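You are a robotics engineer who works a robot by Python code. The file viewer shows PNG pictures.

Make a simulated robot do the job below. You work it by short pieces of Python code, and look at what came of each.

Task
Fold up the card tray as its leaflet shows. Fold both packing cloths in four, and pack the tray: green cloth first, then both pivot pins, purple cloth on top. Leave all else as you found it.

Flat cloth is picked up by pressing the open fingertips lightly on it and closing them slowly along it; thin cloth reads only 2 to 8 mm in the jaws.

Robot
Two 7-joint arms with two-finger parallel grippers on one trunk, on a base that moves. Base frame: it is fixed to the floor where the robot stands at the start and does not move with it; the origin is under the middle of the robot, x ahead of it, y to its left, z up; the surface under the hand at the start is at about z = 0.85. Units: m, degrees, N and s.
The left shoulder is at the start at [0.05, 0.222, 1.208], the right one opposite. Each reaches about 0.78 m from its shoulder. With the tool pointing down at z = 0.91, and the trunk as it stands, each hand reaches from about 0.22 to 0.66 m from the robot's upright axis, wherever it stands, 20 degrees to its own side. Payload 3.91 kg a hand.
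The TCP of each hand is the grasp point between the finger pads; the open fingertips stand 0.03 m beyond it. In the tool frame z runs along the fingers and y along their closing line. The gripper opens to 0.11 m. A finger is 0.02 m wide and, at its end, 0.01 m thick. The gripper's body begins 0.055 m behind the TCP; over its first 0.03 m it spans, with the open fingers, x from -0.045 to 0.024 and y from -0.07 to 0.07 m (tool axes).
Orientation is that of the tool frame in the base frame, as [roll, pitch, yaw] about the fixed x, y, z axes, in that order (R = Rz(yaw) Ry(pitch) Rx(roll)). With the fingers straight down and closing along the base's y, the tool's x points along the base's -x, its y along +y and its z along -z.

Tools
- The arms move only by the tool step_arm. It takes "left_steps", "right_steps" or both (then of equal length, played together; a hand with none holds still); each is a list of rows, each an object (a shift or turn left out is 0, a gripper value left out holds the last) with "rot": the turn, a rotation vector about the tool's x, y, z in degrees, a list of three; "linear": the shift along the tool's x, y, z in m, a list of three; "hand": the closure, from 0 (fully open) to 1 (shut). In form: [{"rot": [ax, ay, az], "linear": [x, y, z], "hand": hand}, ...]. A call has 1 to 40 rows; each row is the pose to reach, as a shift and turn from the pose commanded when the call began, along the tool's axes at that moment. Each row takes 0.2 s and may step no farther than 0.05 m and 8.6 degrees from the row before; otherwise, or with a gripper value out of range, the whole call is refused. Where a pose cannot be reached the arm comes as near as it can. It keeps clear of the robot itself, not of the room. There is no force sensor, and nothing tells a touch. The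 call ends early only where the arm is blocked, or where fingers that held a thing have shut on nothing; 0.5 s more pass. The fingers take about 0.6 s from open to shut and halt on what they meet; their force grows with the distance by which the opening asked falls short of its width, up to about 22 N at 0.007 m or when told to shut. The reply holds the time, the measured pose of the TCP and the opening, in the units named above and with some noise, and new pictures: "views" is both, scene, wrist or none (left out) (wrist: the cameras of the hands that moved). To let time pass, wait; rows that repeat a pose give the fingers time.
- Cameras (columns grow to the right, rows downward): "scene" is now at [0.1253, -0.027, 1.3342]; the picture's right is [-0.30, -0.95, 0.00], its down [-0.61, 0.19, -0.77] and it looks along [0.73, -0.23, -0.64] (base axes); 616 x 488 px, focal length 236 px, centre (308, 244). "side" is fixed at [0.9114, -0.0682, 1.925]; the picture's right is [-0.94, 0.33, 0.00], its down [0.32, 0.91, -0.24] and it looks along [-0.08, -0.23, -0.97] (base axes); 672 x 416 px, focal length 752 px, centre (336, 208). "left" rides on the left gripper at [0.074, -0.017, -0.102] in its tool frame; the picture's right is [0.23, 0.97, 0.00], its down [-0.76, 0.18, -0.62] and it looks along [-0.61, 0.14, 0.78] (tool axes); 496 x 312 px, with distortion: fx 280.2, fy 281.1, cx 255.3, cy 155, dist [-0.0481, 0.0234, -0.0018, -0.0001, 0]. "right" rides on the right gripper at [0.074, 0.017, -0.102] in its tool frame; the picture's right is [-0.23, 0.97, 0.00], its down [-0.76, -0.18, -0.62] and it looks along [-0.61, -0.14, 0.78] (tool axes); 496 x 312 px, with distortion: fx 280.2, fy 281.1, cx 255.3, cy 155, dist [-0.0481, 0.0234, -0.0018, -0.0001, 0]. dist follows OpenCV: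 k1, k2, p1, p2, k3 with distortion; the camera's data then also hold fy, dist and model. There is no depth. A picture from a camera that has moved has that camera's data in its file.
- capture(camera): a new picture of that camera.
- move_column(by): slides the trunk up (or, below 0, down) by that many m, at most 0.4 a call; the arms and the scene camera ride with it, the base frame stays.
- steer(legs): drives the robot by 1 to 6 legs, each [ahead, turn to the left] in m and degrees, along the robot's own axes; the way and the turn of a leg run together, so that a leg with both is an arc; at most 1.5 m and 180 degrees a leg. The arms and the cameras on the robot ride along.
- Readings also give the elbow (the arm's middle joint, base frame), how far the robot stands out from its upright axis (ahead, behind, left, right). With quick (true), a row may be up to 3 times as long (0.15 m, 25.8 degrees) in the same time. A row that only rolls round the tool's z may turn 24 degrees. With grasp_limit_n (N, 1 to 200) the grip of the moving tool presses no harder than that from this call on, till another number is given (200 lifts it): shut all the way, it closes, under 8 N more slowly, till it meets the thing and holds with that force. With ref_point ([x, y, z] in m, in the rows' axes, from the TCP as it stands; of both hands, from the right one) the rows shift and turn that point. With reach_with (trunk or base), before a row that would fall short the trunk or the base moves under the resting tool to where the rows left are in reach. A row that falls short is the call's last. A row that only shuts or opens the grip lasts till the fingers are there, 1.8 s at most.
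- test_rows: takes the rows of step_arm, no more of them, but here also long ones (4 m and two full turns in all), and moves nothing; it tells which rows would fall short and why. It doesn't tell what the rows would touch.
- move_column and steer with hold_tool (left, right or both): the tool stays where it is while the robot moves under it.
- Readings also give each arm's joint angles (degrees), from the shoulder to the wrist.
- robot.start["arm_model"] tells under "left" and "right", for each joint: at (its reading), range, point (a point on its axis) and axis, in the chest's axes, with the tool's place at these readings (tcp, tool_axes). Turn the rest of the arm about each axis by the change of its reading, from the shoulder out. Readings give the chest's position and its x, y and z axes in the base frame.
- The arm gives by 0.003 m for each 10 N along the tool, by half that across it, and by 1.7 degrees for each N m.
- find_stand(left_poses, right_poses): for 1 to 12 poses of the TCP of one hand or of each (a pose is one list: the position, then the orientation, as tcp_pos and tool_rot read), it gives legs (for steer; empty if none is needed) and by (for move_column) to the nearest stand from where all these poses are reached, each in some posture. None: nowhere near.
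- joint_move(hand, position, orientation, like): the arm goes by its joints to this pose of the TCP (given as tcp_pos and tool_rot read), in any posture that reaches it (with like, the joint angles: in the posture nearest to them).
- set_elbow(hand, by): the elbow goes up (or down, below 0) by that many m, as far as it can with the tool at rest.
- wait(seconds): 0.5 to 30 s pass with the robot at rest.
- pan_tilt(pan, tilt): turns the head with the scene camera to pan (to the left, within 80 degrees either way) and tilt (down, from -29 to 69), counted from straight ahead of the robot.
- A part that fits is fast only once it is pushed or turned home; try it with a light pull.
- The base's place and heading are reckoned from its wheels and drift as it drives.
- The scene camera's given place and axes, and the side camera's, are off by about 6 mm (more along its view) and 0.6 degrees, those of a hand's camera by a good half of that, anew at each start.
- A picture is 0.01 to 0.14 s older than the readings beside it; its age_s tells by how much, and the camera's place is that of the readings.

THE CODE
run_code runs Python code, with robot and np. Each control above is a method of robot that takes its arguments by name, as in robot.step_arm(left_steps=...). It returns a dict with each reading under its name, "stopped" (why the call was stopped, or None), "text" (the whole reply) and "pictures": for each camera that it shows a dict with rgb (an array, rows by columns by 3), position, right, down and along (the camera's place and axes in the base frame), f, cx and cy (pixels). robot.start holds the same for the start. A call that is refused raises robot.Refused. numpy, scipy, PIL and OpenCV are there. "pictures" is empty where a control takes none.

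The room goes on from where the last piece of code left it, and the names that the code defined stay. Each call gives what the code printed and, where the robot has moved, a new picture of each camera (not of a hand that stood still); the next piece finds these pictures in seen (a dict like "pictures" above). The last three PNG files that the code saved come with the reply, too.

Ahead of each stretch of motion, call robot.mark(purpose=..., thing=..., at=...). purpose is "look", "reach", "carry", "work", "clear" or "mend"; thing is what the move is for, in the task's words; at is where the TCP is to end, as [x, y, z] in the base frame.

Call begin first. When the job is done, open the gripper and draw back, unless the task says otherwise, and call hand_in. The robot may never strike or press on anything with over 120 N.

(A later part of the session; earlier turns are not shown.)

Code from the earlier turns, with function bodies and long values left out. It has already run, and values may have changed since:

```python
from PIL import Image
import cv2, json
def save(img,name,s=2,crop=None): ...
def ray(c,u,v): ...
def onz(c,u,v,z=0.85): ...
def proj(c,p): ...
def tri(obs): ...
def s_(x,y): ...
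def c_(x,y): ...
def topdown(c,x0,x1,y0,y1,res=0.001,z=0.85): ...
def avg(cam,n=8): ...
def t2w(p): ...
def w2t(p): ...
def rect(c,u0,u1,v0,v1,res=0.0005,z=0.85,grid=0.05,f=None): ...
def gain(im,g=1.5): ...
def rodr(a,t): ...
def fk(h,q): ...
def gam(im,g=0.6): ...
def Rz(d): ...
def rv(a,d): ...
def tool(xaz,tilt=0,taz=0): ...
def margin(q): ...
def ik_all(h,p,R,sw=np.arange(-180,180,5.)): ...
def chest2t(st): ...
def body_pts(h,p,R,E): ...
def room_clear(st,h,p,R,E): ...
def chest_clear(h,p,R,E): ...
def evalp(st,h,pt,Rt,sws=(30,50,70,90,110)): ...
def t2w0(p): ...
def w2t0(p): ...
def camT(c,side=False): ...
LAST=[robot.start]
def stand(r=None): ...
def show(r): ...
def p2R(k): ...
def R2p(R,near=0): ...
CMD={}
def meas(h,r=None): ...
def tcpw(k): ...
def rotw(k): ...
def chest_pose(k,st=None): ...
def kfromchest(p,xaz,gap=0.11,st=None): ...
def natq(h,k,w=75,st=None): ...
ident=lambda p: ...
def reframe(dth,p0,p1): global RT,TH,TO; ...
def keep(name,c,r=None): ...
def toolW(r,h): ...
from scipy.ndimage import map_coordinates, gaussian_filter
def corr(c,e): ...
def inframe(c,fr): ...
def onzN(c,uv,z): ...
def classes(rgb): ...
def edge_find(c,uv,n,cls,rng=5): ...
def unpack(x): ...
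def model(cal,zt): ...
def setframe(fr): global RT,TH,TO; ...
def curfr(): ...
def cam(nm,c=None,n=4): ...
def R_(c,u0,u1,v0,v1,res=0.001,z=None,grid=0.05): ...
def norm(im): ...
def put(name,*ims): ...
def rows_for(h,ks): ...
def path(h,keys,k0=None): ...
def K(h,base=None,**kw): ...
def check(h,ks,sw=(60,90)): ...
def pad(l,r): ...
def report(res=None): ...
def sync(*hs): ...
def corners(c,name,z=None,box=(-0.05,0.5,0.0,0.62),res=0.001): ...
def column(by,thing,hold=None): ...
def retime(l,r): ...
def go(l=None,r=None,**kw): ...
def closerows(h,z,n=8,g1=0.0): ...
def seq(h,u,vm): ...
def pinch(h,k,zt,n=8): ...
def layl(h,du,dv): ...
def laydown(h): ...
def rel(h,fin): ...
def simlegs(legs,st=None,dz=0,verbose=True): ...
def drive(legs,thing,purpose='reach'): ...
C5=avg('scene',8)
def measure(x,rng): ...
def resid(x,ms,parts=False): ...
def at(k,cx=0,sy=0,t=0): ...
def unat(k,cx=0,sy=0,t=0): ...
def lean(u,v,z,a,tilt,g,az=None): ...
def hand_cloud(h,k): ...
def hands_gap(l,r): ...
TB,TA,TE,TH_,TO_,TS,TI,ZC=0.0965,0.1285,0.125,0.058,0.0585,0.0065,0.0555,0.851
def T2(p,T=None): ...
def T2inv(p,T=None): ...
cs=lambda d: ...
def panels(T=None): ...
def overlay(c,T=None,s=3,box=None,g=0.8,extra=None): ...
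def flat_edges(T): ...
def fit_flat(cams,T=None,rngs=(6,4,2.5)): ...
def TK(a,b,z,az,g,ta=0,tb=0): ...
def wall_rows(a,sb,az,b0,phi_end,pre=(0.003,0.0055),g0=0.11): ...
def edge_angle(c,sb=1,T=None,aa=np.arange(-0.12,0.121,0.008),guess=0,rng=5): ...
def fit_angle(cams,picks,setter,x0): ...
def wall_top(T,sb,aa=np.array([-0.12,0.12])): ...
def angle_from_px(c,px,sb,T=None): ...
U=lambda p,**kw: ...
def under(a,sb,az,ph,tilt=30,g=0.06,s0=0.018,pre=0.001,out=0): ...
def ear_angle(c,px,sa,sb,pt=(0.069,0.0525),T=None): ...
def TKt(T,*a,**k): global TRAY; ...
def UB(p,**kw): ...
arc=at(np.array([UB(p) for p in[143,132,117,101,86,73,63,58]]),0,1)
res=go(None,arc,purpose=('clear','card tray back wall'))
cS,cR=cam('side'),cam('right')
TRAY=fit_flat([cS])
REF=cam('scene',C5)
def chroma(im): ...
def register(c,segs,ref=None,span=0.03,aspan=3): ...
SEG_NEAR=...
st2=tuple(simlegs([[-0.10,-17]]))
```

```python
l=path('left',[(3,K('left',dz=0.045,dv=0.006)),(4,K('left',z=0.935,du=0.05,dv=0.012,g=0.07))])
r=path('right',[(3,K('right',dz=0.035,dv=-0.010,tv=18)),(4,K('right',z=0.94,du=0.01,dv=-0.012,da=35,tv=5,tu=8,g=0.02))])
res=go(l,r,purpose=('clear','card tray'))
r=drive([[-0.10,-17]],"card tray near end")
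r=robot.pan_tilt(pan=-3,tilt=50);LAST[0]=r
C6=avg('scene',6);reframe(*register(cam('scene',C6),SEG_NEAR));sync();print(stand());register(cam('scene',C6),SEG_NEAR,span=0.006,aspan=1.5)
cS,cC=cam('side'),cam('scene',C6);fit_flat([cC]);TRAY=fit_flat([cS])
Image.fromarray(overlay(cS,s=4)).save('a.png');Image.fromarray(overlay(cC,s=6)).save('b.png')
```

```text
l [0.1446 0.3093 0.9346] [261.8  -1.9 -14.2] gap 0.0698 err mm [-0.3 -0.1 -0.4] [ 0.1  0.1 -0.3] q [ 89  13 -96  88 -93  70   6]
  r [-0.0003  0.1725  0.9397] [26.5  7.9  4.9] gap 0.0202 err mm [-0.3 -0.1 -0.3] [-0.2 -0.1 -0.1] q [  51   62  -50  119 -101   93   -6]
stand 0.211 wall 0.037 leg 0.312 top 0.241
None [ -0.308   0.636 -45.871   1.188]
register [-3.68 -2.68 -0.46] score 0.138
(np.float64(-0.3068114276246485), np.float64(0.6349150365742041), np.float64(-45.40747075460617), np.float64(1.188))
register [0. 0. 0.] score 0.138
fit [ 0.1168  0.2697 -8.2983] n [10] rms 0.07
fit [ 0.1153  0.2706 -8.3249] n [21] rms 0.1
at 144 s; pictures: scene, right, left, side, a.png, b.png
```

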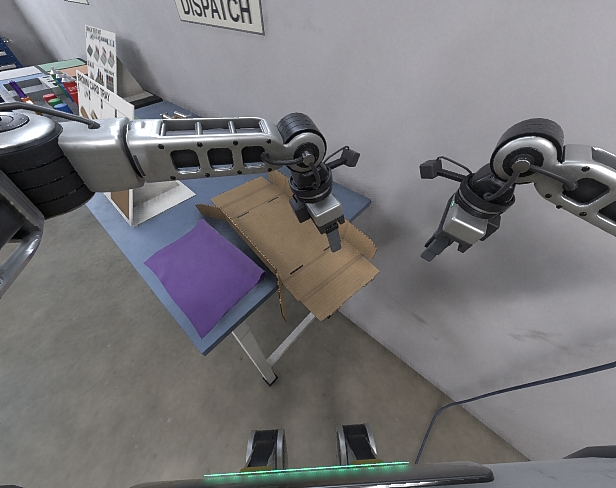

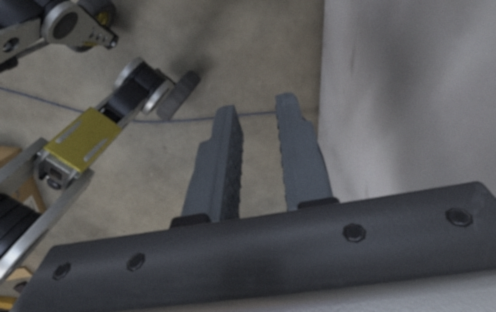

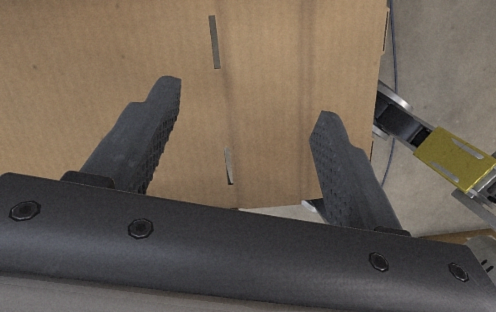

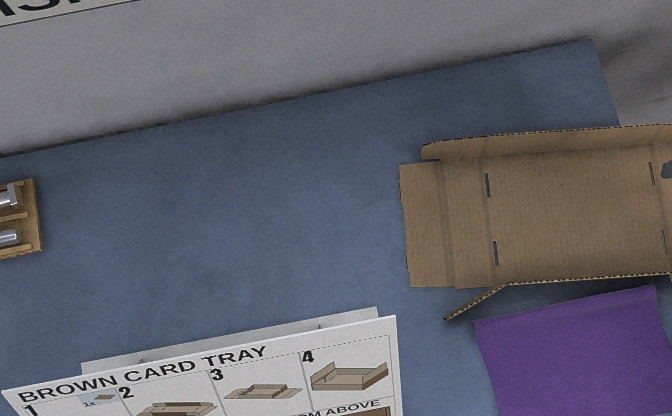

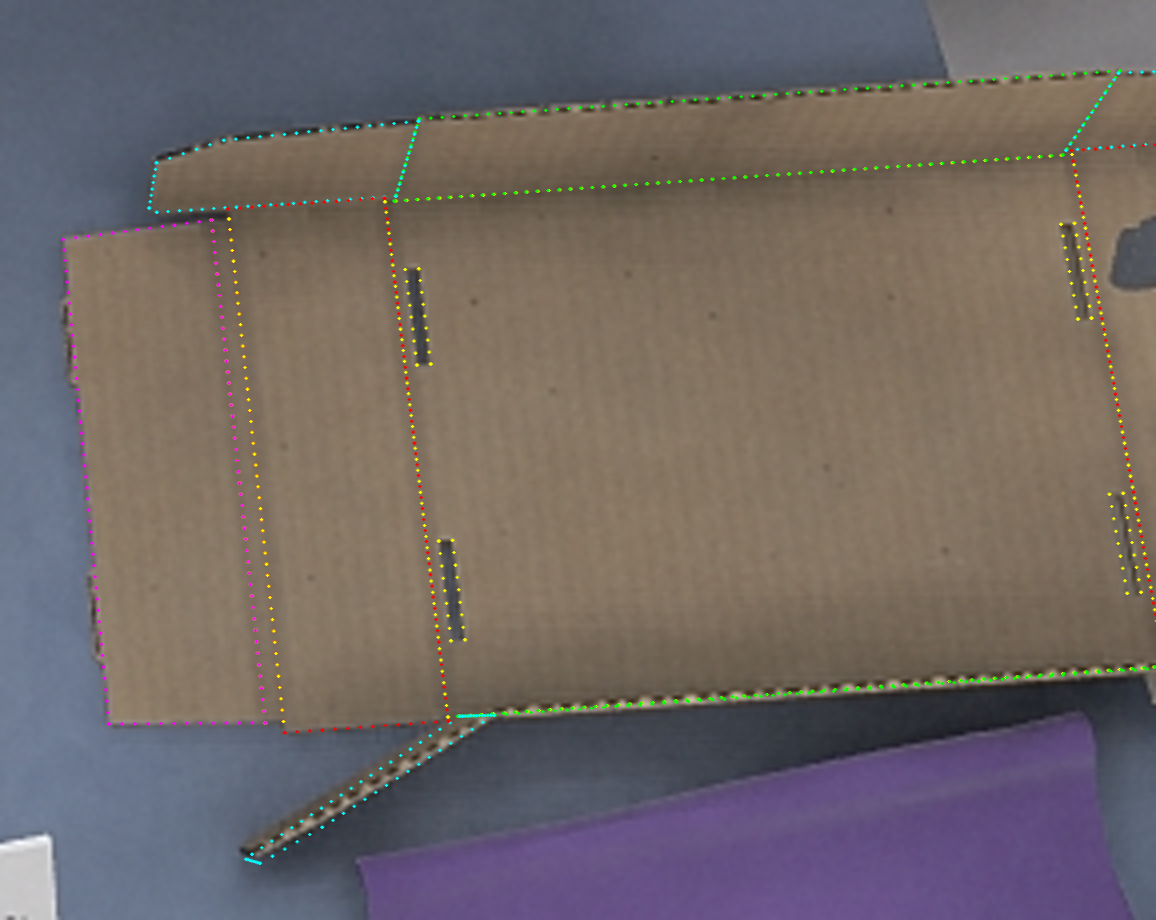

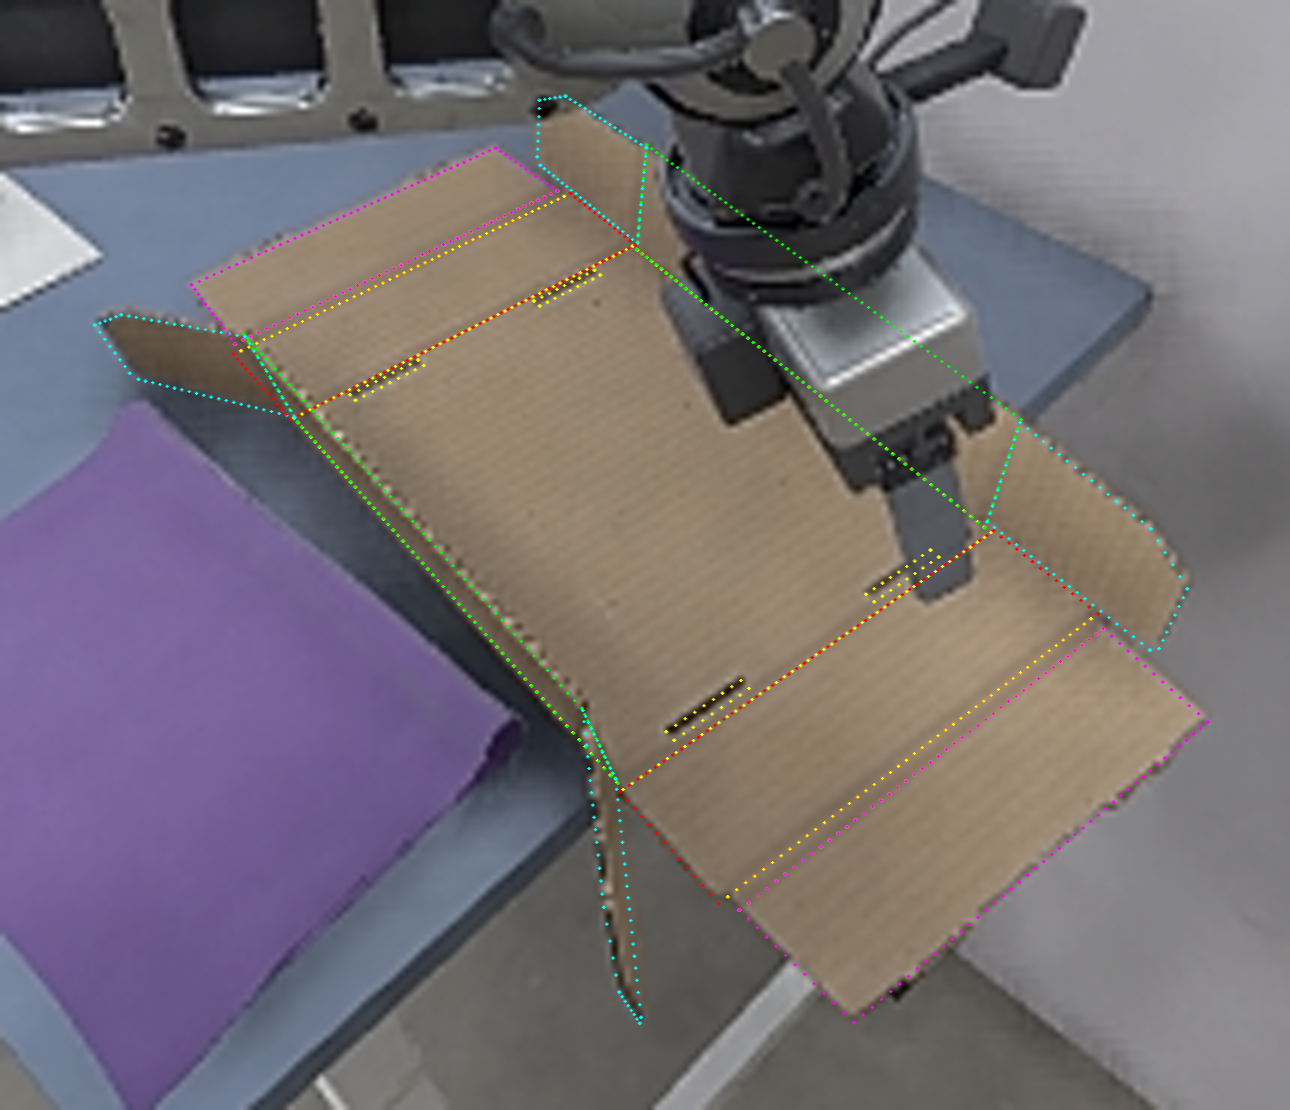

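```python
def stick(sb,e,r=0.065,z=0.028,tilt=15,out=0,sa=-1,az=90):
    c,s=cs(e);d=0.001+0.0098*(abs(c)+abs(s))+out;bh=TB+0.04/np.tan(np.radians(TRAY['w'][sb]))
    return TK(sa*(TE+r*c+d*s),sb*(bh-r*s+d*c),z,az,0.0,-sa*tilt,0)
h1=at(TK(0.072,0.025,0.010,270,0.07,0,-15),-0.01);h2=at(TK(0.072,0.025,-0.005,270,0.07,0,-15),-0.01)
l=path('left',[(7,K('left',h1,dz=0.05,du=-0.02)),(3,h1),(3,h2)])
s1=stick(-1,0,out=0.012)
r=path('right',[(9,K('right',s1,du=-0.03,dv=-0.012,dz=0.015,da=-12)),(4,s1)])
go(l,r,test=True);print(hands_gap(l,r))
arc=np.array([stick(-1,e) for e in[0,12,28,46,64,82,100,118,134,147,156,160]])
print(check('right',arc),[round(hands_gap(l[-1],x),3) for x in arc],np.round(CMD['right'],3),np.round(s1,3))
```

```text
left: stand 0.191 wall 0.224 chest 0.177 jointmargin 36 step 0.036/3.3 n=14
right: stand 0.527 wall 0.117 chest 0.209 jointmargin 25 step 0.013/7.9 n=14
every row is in reach
0.0761794549799961
right: stand 0.396 wall 0.117 chest 0.186 jointmargin 36 step 0.129/72.9 n=12 [np.float64(0.186), np.float64(0.18), np.float64(0.169), np.float64(0.153), np.float64(0.133), np.float64(0.111), np.float64(0.091), np.float64(0.076), np.float64(0.067), np.float64(0.067), np.float64(0.068), np.float64(0.065)] [-0.206  0.182  0.94   9.566  9.023  2.425  0.02 ] [-0.091  0.172  0.878 81.675 14.842 -2.172  0.   ]
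at 144 s; pictures: scene, side
```

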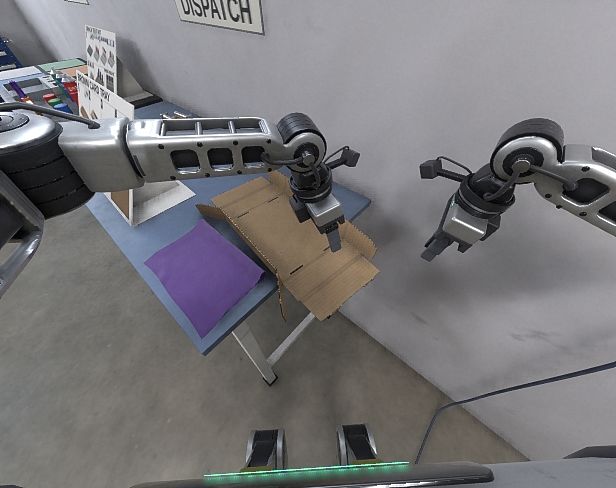

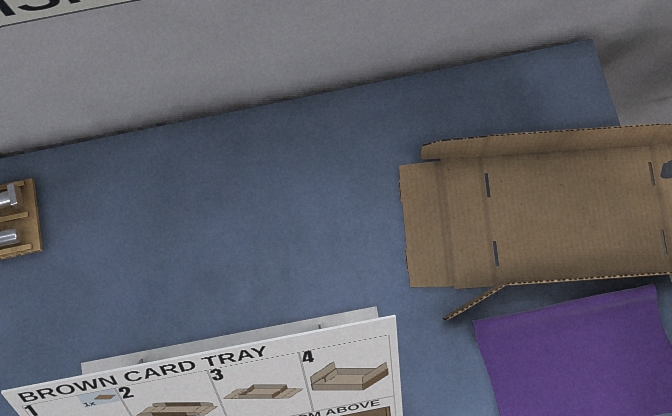

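```python
res=go(l,r,purpose=('reach','card tray back ear','r'))
res=go(None,np.vstack([[stick(-1,0,out=0.005)],arc]),purpose=('work','card tray back ear'))
res=robot.wait(seconds=2);LAST[0]=res;report()
cS,cR,cC=cam('side'),cam('right'),cam('scene');TRAY['e'][-1,-1]=155;TRAY=fit_flat([cS])
Image.fromarray(overlay(cS,s=4)).save('a.png');Image.fromarray(overlay(cR,s=3,box=(0,0,496,312))).save('b.png')
```

```text
l [0.1888 0.2753 0.8553] [261.8  -2.2 -15. ] gap 0.0698 err mm [ 0.1 -0.1  7.8] [ 0.1  0.  -0.2] q [ 79  19 -94  54 -89  63 -18]
  r [-0.0909  0.1708  0.8779] [81.7 15.  -2.3] gap 0.0 err mm [ 0.3 -0.9 -0.1] [ 0.   0.2 -0.1] q [  56   44  -64  102 -117   81  -76]
  l [0.1888 0.2752 0.8553] [261.8  -2.2 -15. ] gap 0.0698 err mm [ 0.1 -0.2  7.8] [ 0.1  0.  -0.2] q [ 79  19 -94  54 -89  63 -18]
  r [0.0382 0.2107 0.8782] [81.8 14.9 -2.3] gap 0.0 err mm [ 0.9 -0.6  0.2] [ 0.1  0.1 -0.1] q [  64   19  -68   78 -121   82  -75]
  l [0.1888 0.2752 0.8553] [261.8  -2.2 -15. ] gap 0.0698 err mm [ 0.1 -0.2  7.8] [ 0.1  0.  -0.2] q [ 79  19 -94  54 -89  63 -18]
  r [0.038  0.2109 0.879 ] [81.7 15.  -2.3] gap 0.0 err mm [ 0.7 -0.3  1. ] [ 0.   0.2 -0.1] q [  64   19  -68   78 -121   82  -75]
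fit [ 0.1153  0.2705 -8.3081] n [21] rms 0.1
at 153 s; pictures: scene, right, left, side, a.png, b.png
```

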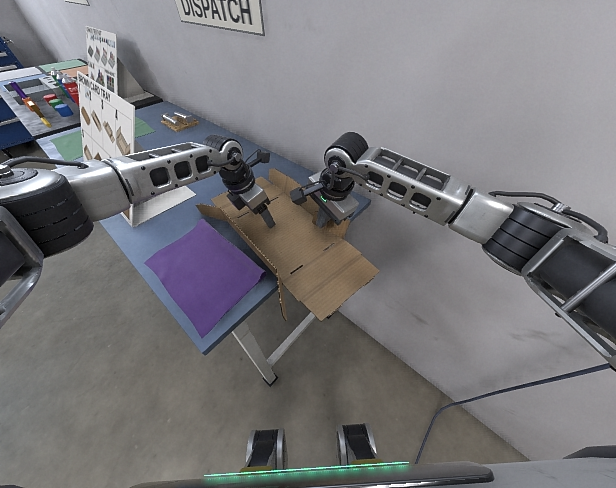

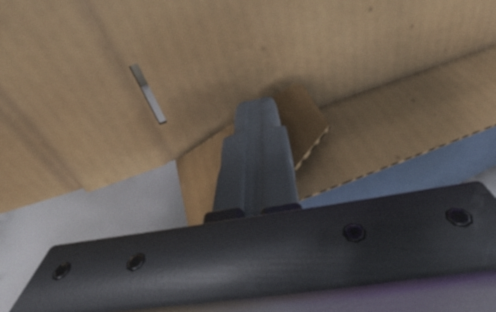

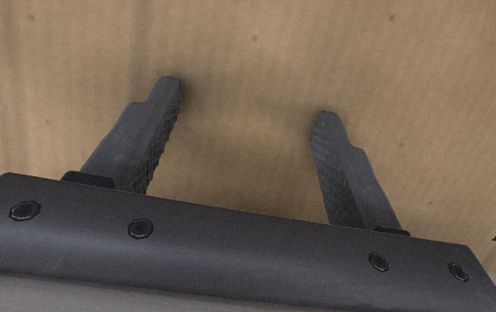

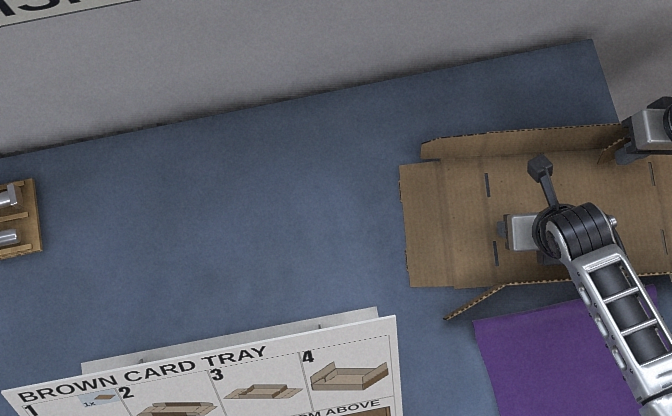

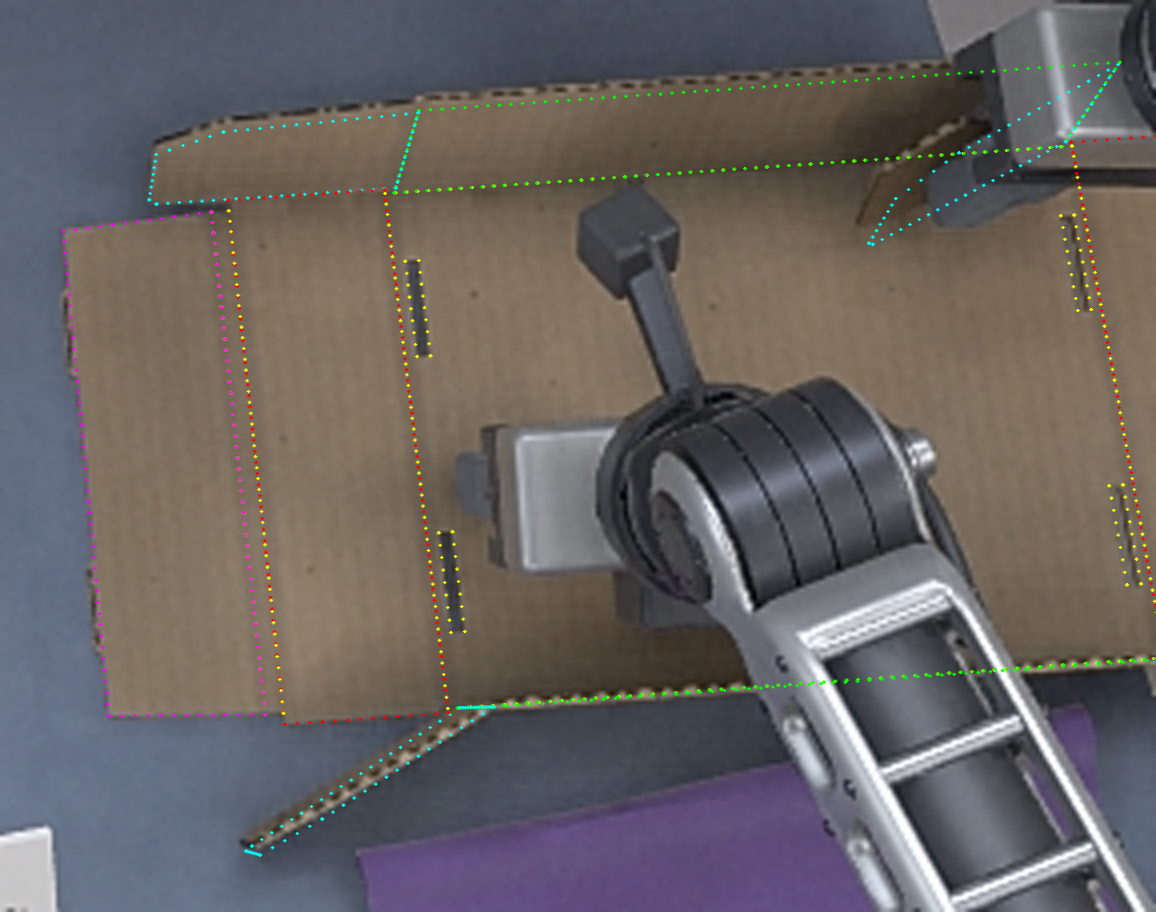

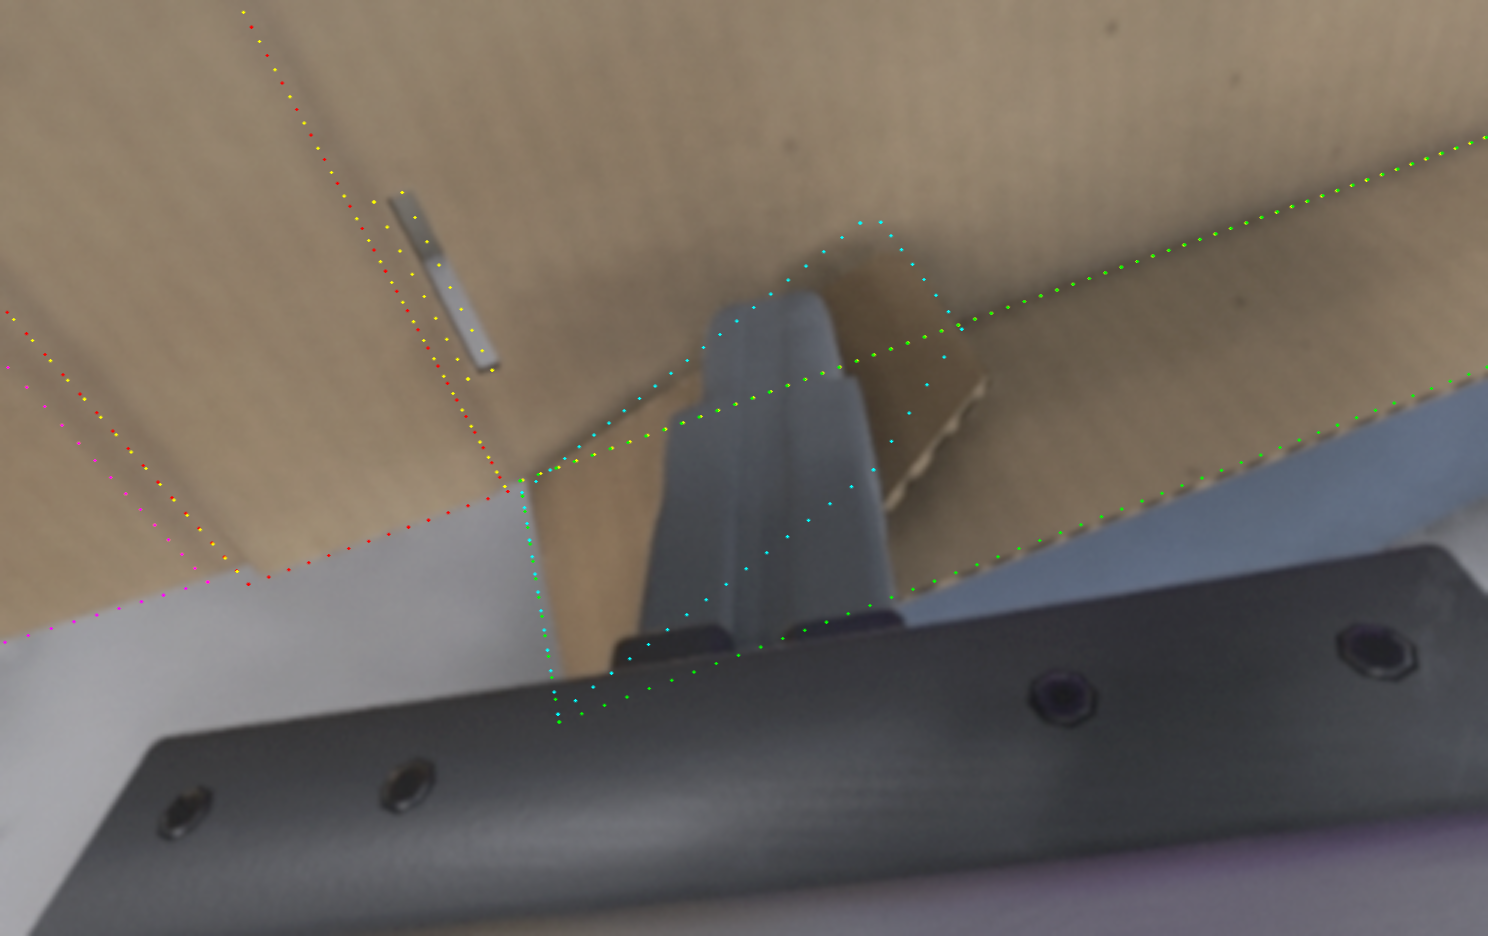

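```python
s1=stick(1,-31,out=0.012,z=0.024)
back=np.array([stick(-1,e) for e in[154,138,118,98,80]])
r=np.vstack([back,path('right',[(2,TK(-0.175,-0.01,0.045,90,0,15,0)),(4,TK(-0.18,0.125,0.072,90,0,15,0)),(2,K('right',s1,dz=0.035)),(3,s1)],back[-1])])
go(None,r,test=True);print(hands_gap(None,r))
res=go(None,r,purpose=('reach','card tray front ear'))
cS,cR,cC=cam('side'),cam('right'),cam('scene');TRAY['e'][-1,-1]=90
Image.fromarray(overlay(cS,s=4)).save('a.png');Image.fromarray(overlay(cR,s=3,box=(0,0,496,312))).save('b.png');Image.fromarray(overlay(cC,s=6)).save('c.png')
```

```text
right: stand 0.397 wall 0.124 chest 0.117 jointmargin 25 step 0.039/0.0 n=16
every row is in reach
0.06620190263112723
  l [0.1888 0.2751 0.8553] [261.8  -2.2 -15. ] gap 0.0698 err mm [ 0.1 -0.3  7.8] [ 0.1  0.  -0.2] q [ 79  19 -94  54 -89  63 -18]
  r [-0.027   0.4509  0.8739] [81.7 15.  -2.3] gap 0.0 err mm [ 0.2 -0.3 -0.1] [ 0.   0.2 -0.1] q [  58    8  -83  112 -132   95  -32]
at 157 s; pictures: scene, right, side, a.png, b.png, c.png
```

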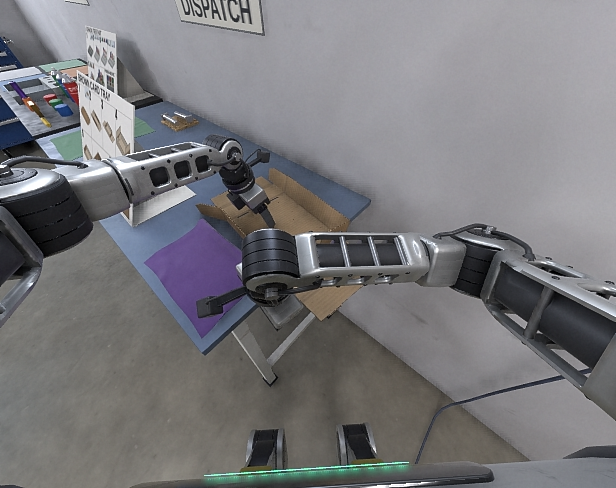

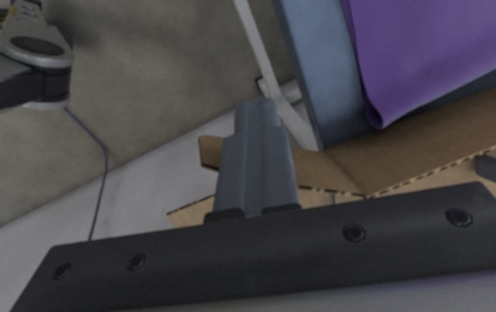

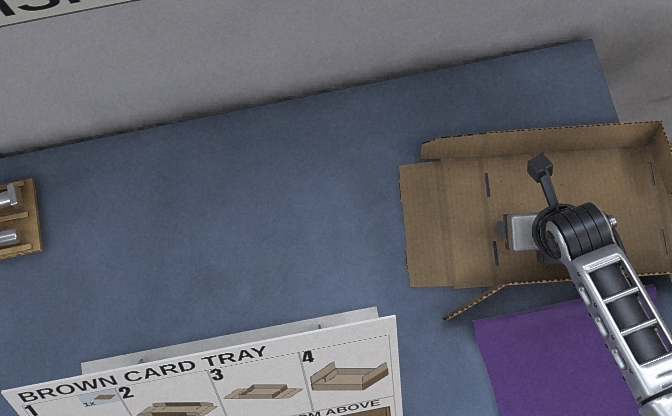

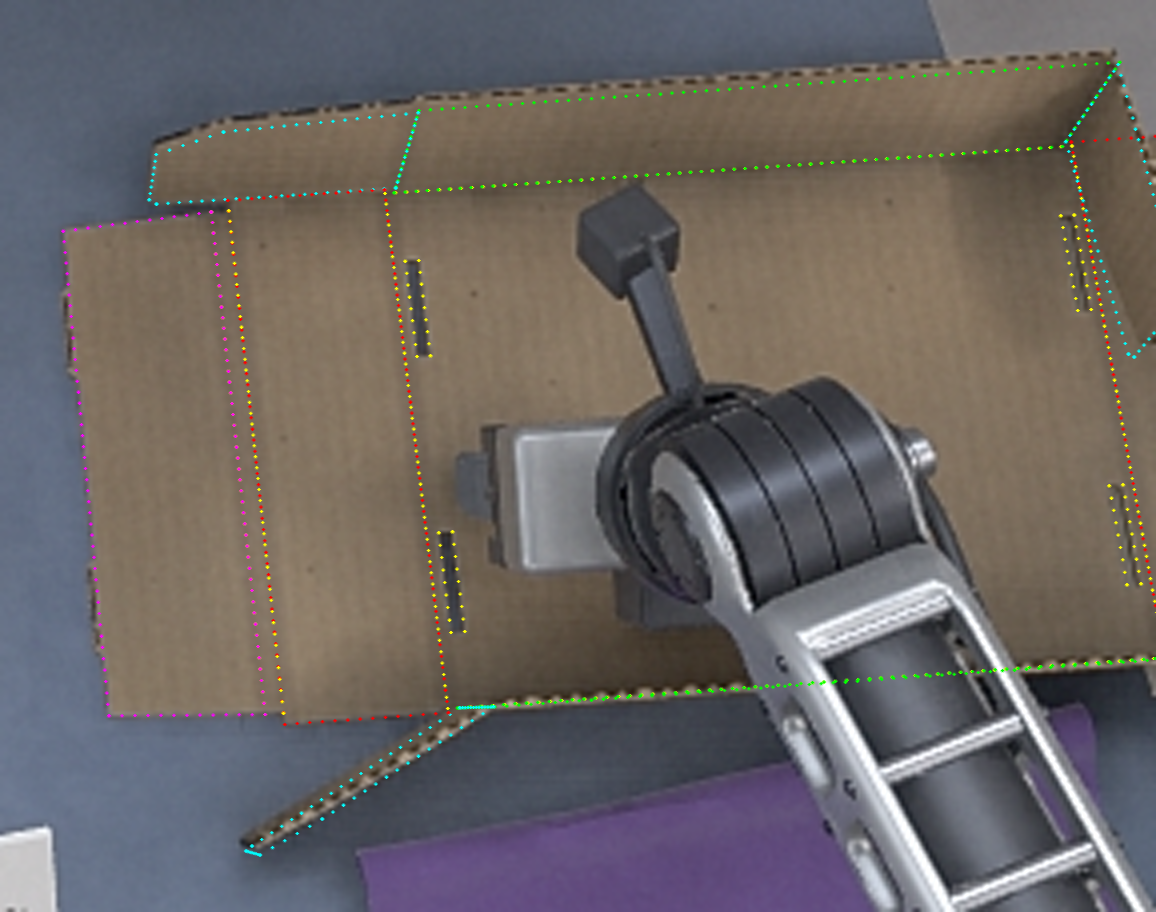

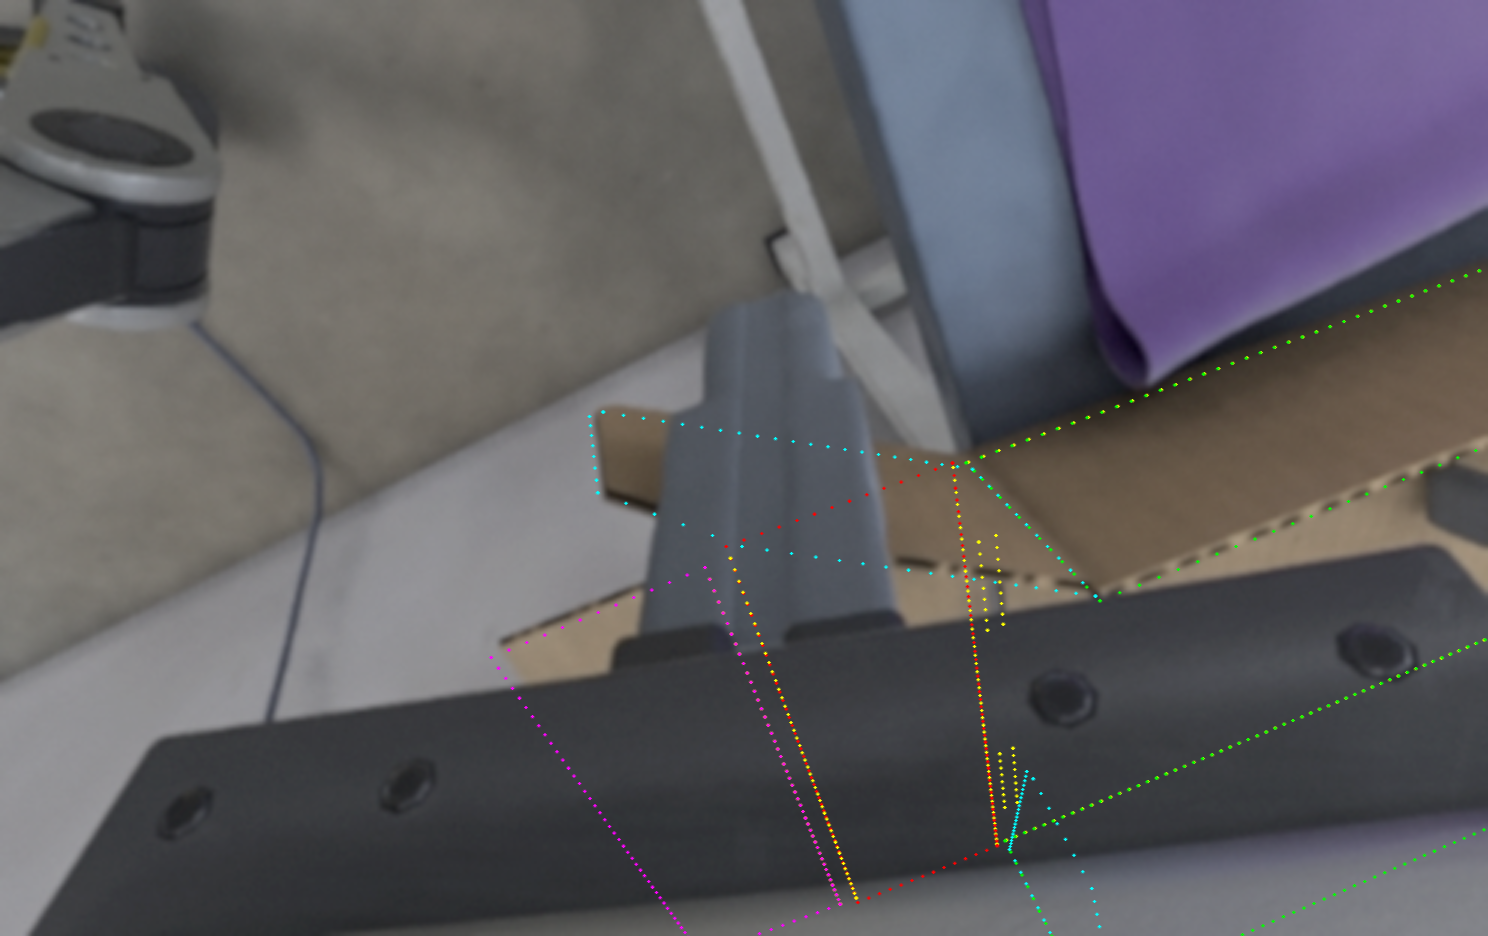

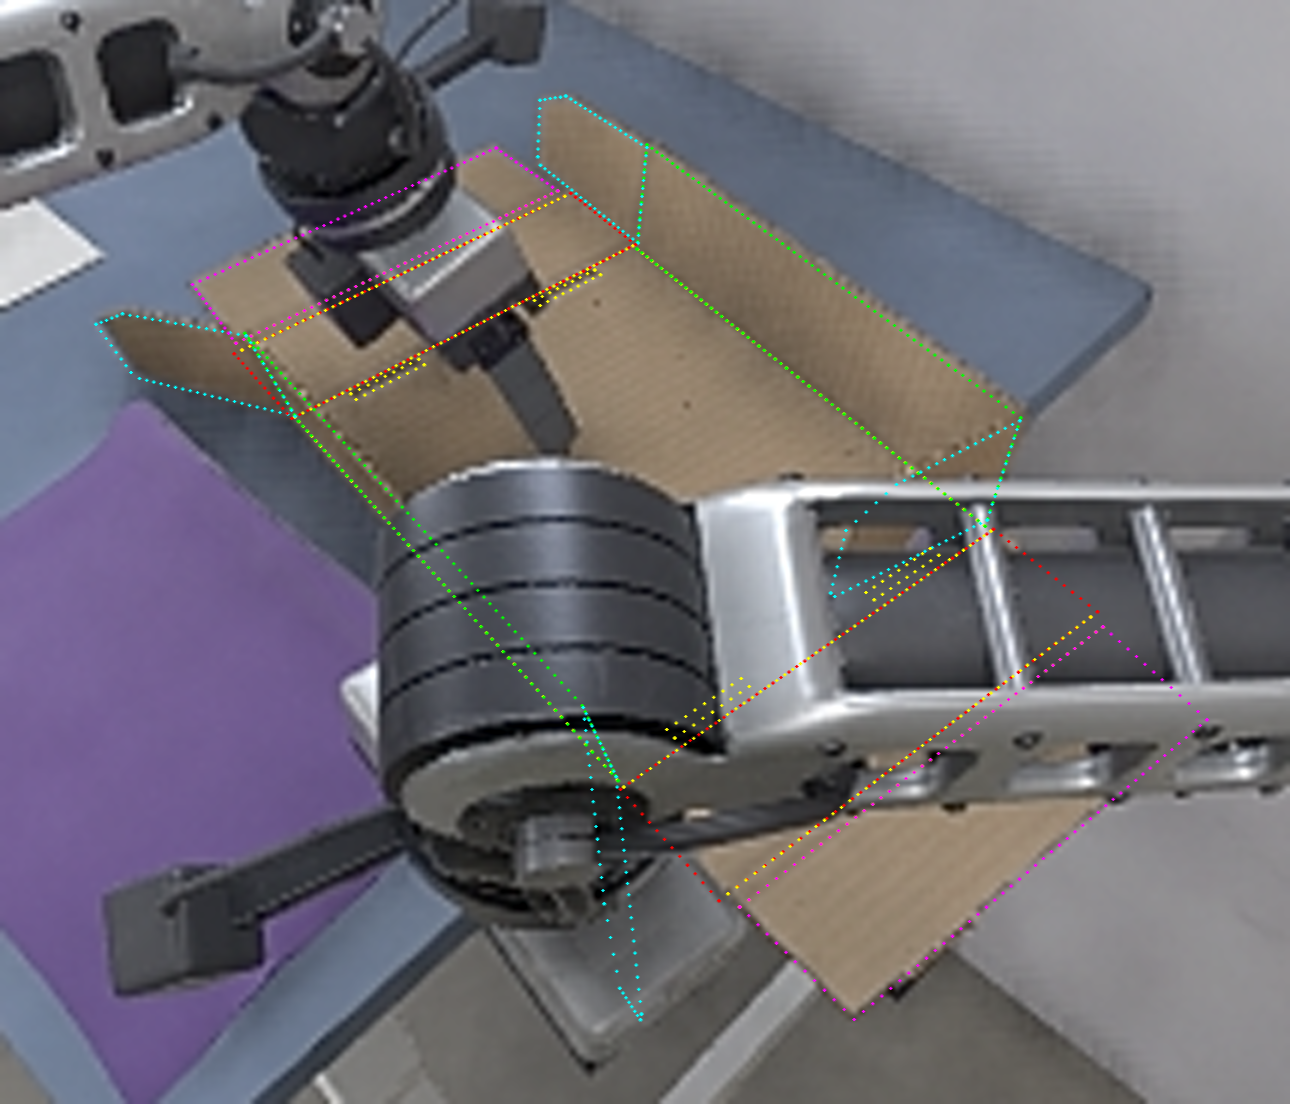

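```python
TRAY['w'][-1]=74
arc=np.array([stick(1,-31,out=0.004,z=0.024)]+[stick(1,e,z=0.024 if e<0 else 0.028) for e in[-26,-12,6,25,45,65,85,104,122,137,149,157,161]])
print(hands_gap(None,arc))
res=go(None,arc,purpose=('work','card tray front ear'))
res=robot.wait(seconds=2);LAST[0]=res
cS,cR=cam('side'),cam('right');TRAY['e'][-1,1]=160
Image.fromarray(overlay(cR,s=3,box=(0,0,496,312))).save('b.png')
back=np.array([stick(1,e) for e in[155,139,119,99,80]])
r=np.vstack([back,path('right',[(3,TK(-0.20,0.02,0.035,90,0,20,0)),(4,TK(-0.275,0.0,0.02,90,0,28,0))],back[-1])])
go(None,r,test=True)
res=go(None,r,purpose=('reach','card tray end wall'))
cS,cR,cC=cam('side'),cam('right'),cam('scene');TRAY['e'][-1,1]=90
Image.fromarray(overlay(cS,s=4)).save('a.png');Image.fromarray(overlay(cC,s=6)).save('c.png')
```

```text
0.025066260063220578
  l [0.1888 0.275  0.8554] [261.8  -2.2 -15.1] gap 0.0698 err mm [ 0.1 -0.3  7.8] [ 0.1 -0.  -0.3] q [ 79  19 -94  54 -90  63 -18]
  r [0.0585 0.3469 0.8784] [81.7 14.9 -2.4] gap 0.0 err mm [ 0.6 -0.9  0.4] [ 0.   0.1 -0.2] q [  65    8  -77   87 -125   84  -53]
right: stand 0.340 wall 0.120 chest 0.092 jointmargin 5 step 0.027/2.6 n=12
every row is in reach
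  l [0.1889 0.275  0.8554] [261.8  -2.2 -15.1] gap 0.0698 err mm [ 0.2 -0.4  7.8] [ 0.1 -0.  -0.3] q [ 79  19 -94  54 -89  63 -18]
  r [-0.1561  0.3102  0.8708] [81.8 27.9 -4.4] gap 0.0 err mm [ 0.8 -0.   0.8] [ 0.1  0.1 -0.4] q [  47   57  -77  139 -142   71  -45]
at 165 s; pictures: scene, right, side, b.png, a.png, c.png
```

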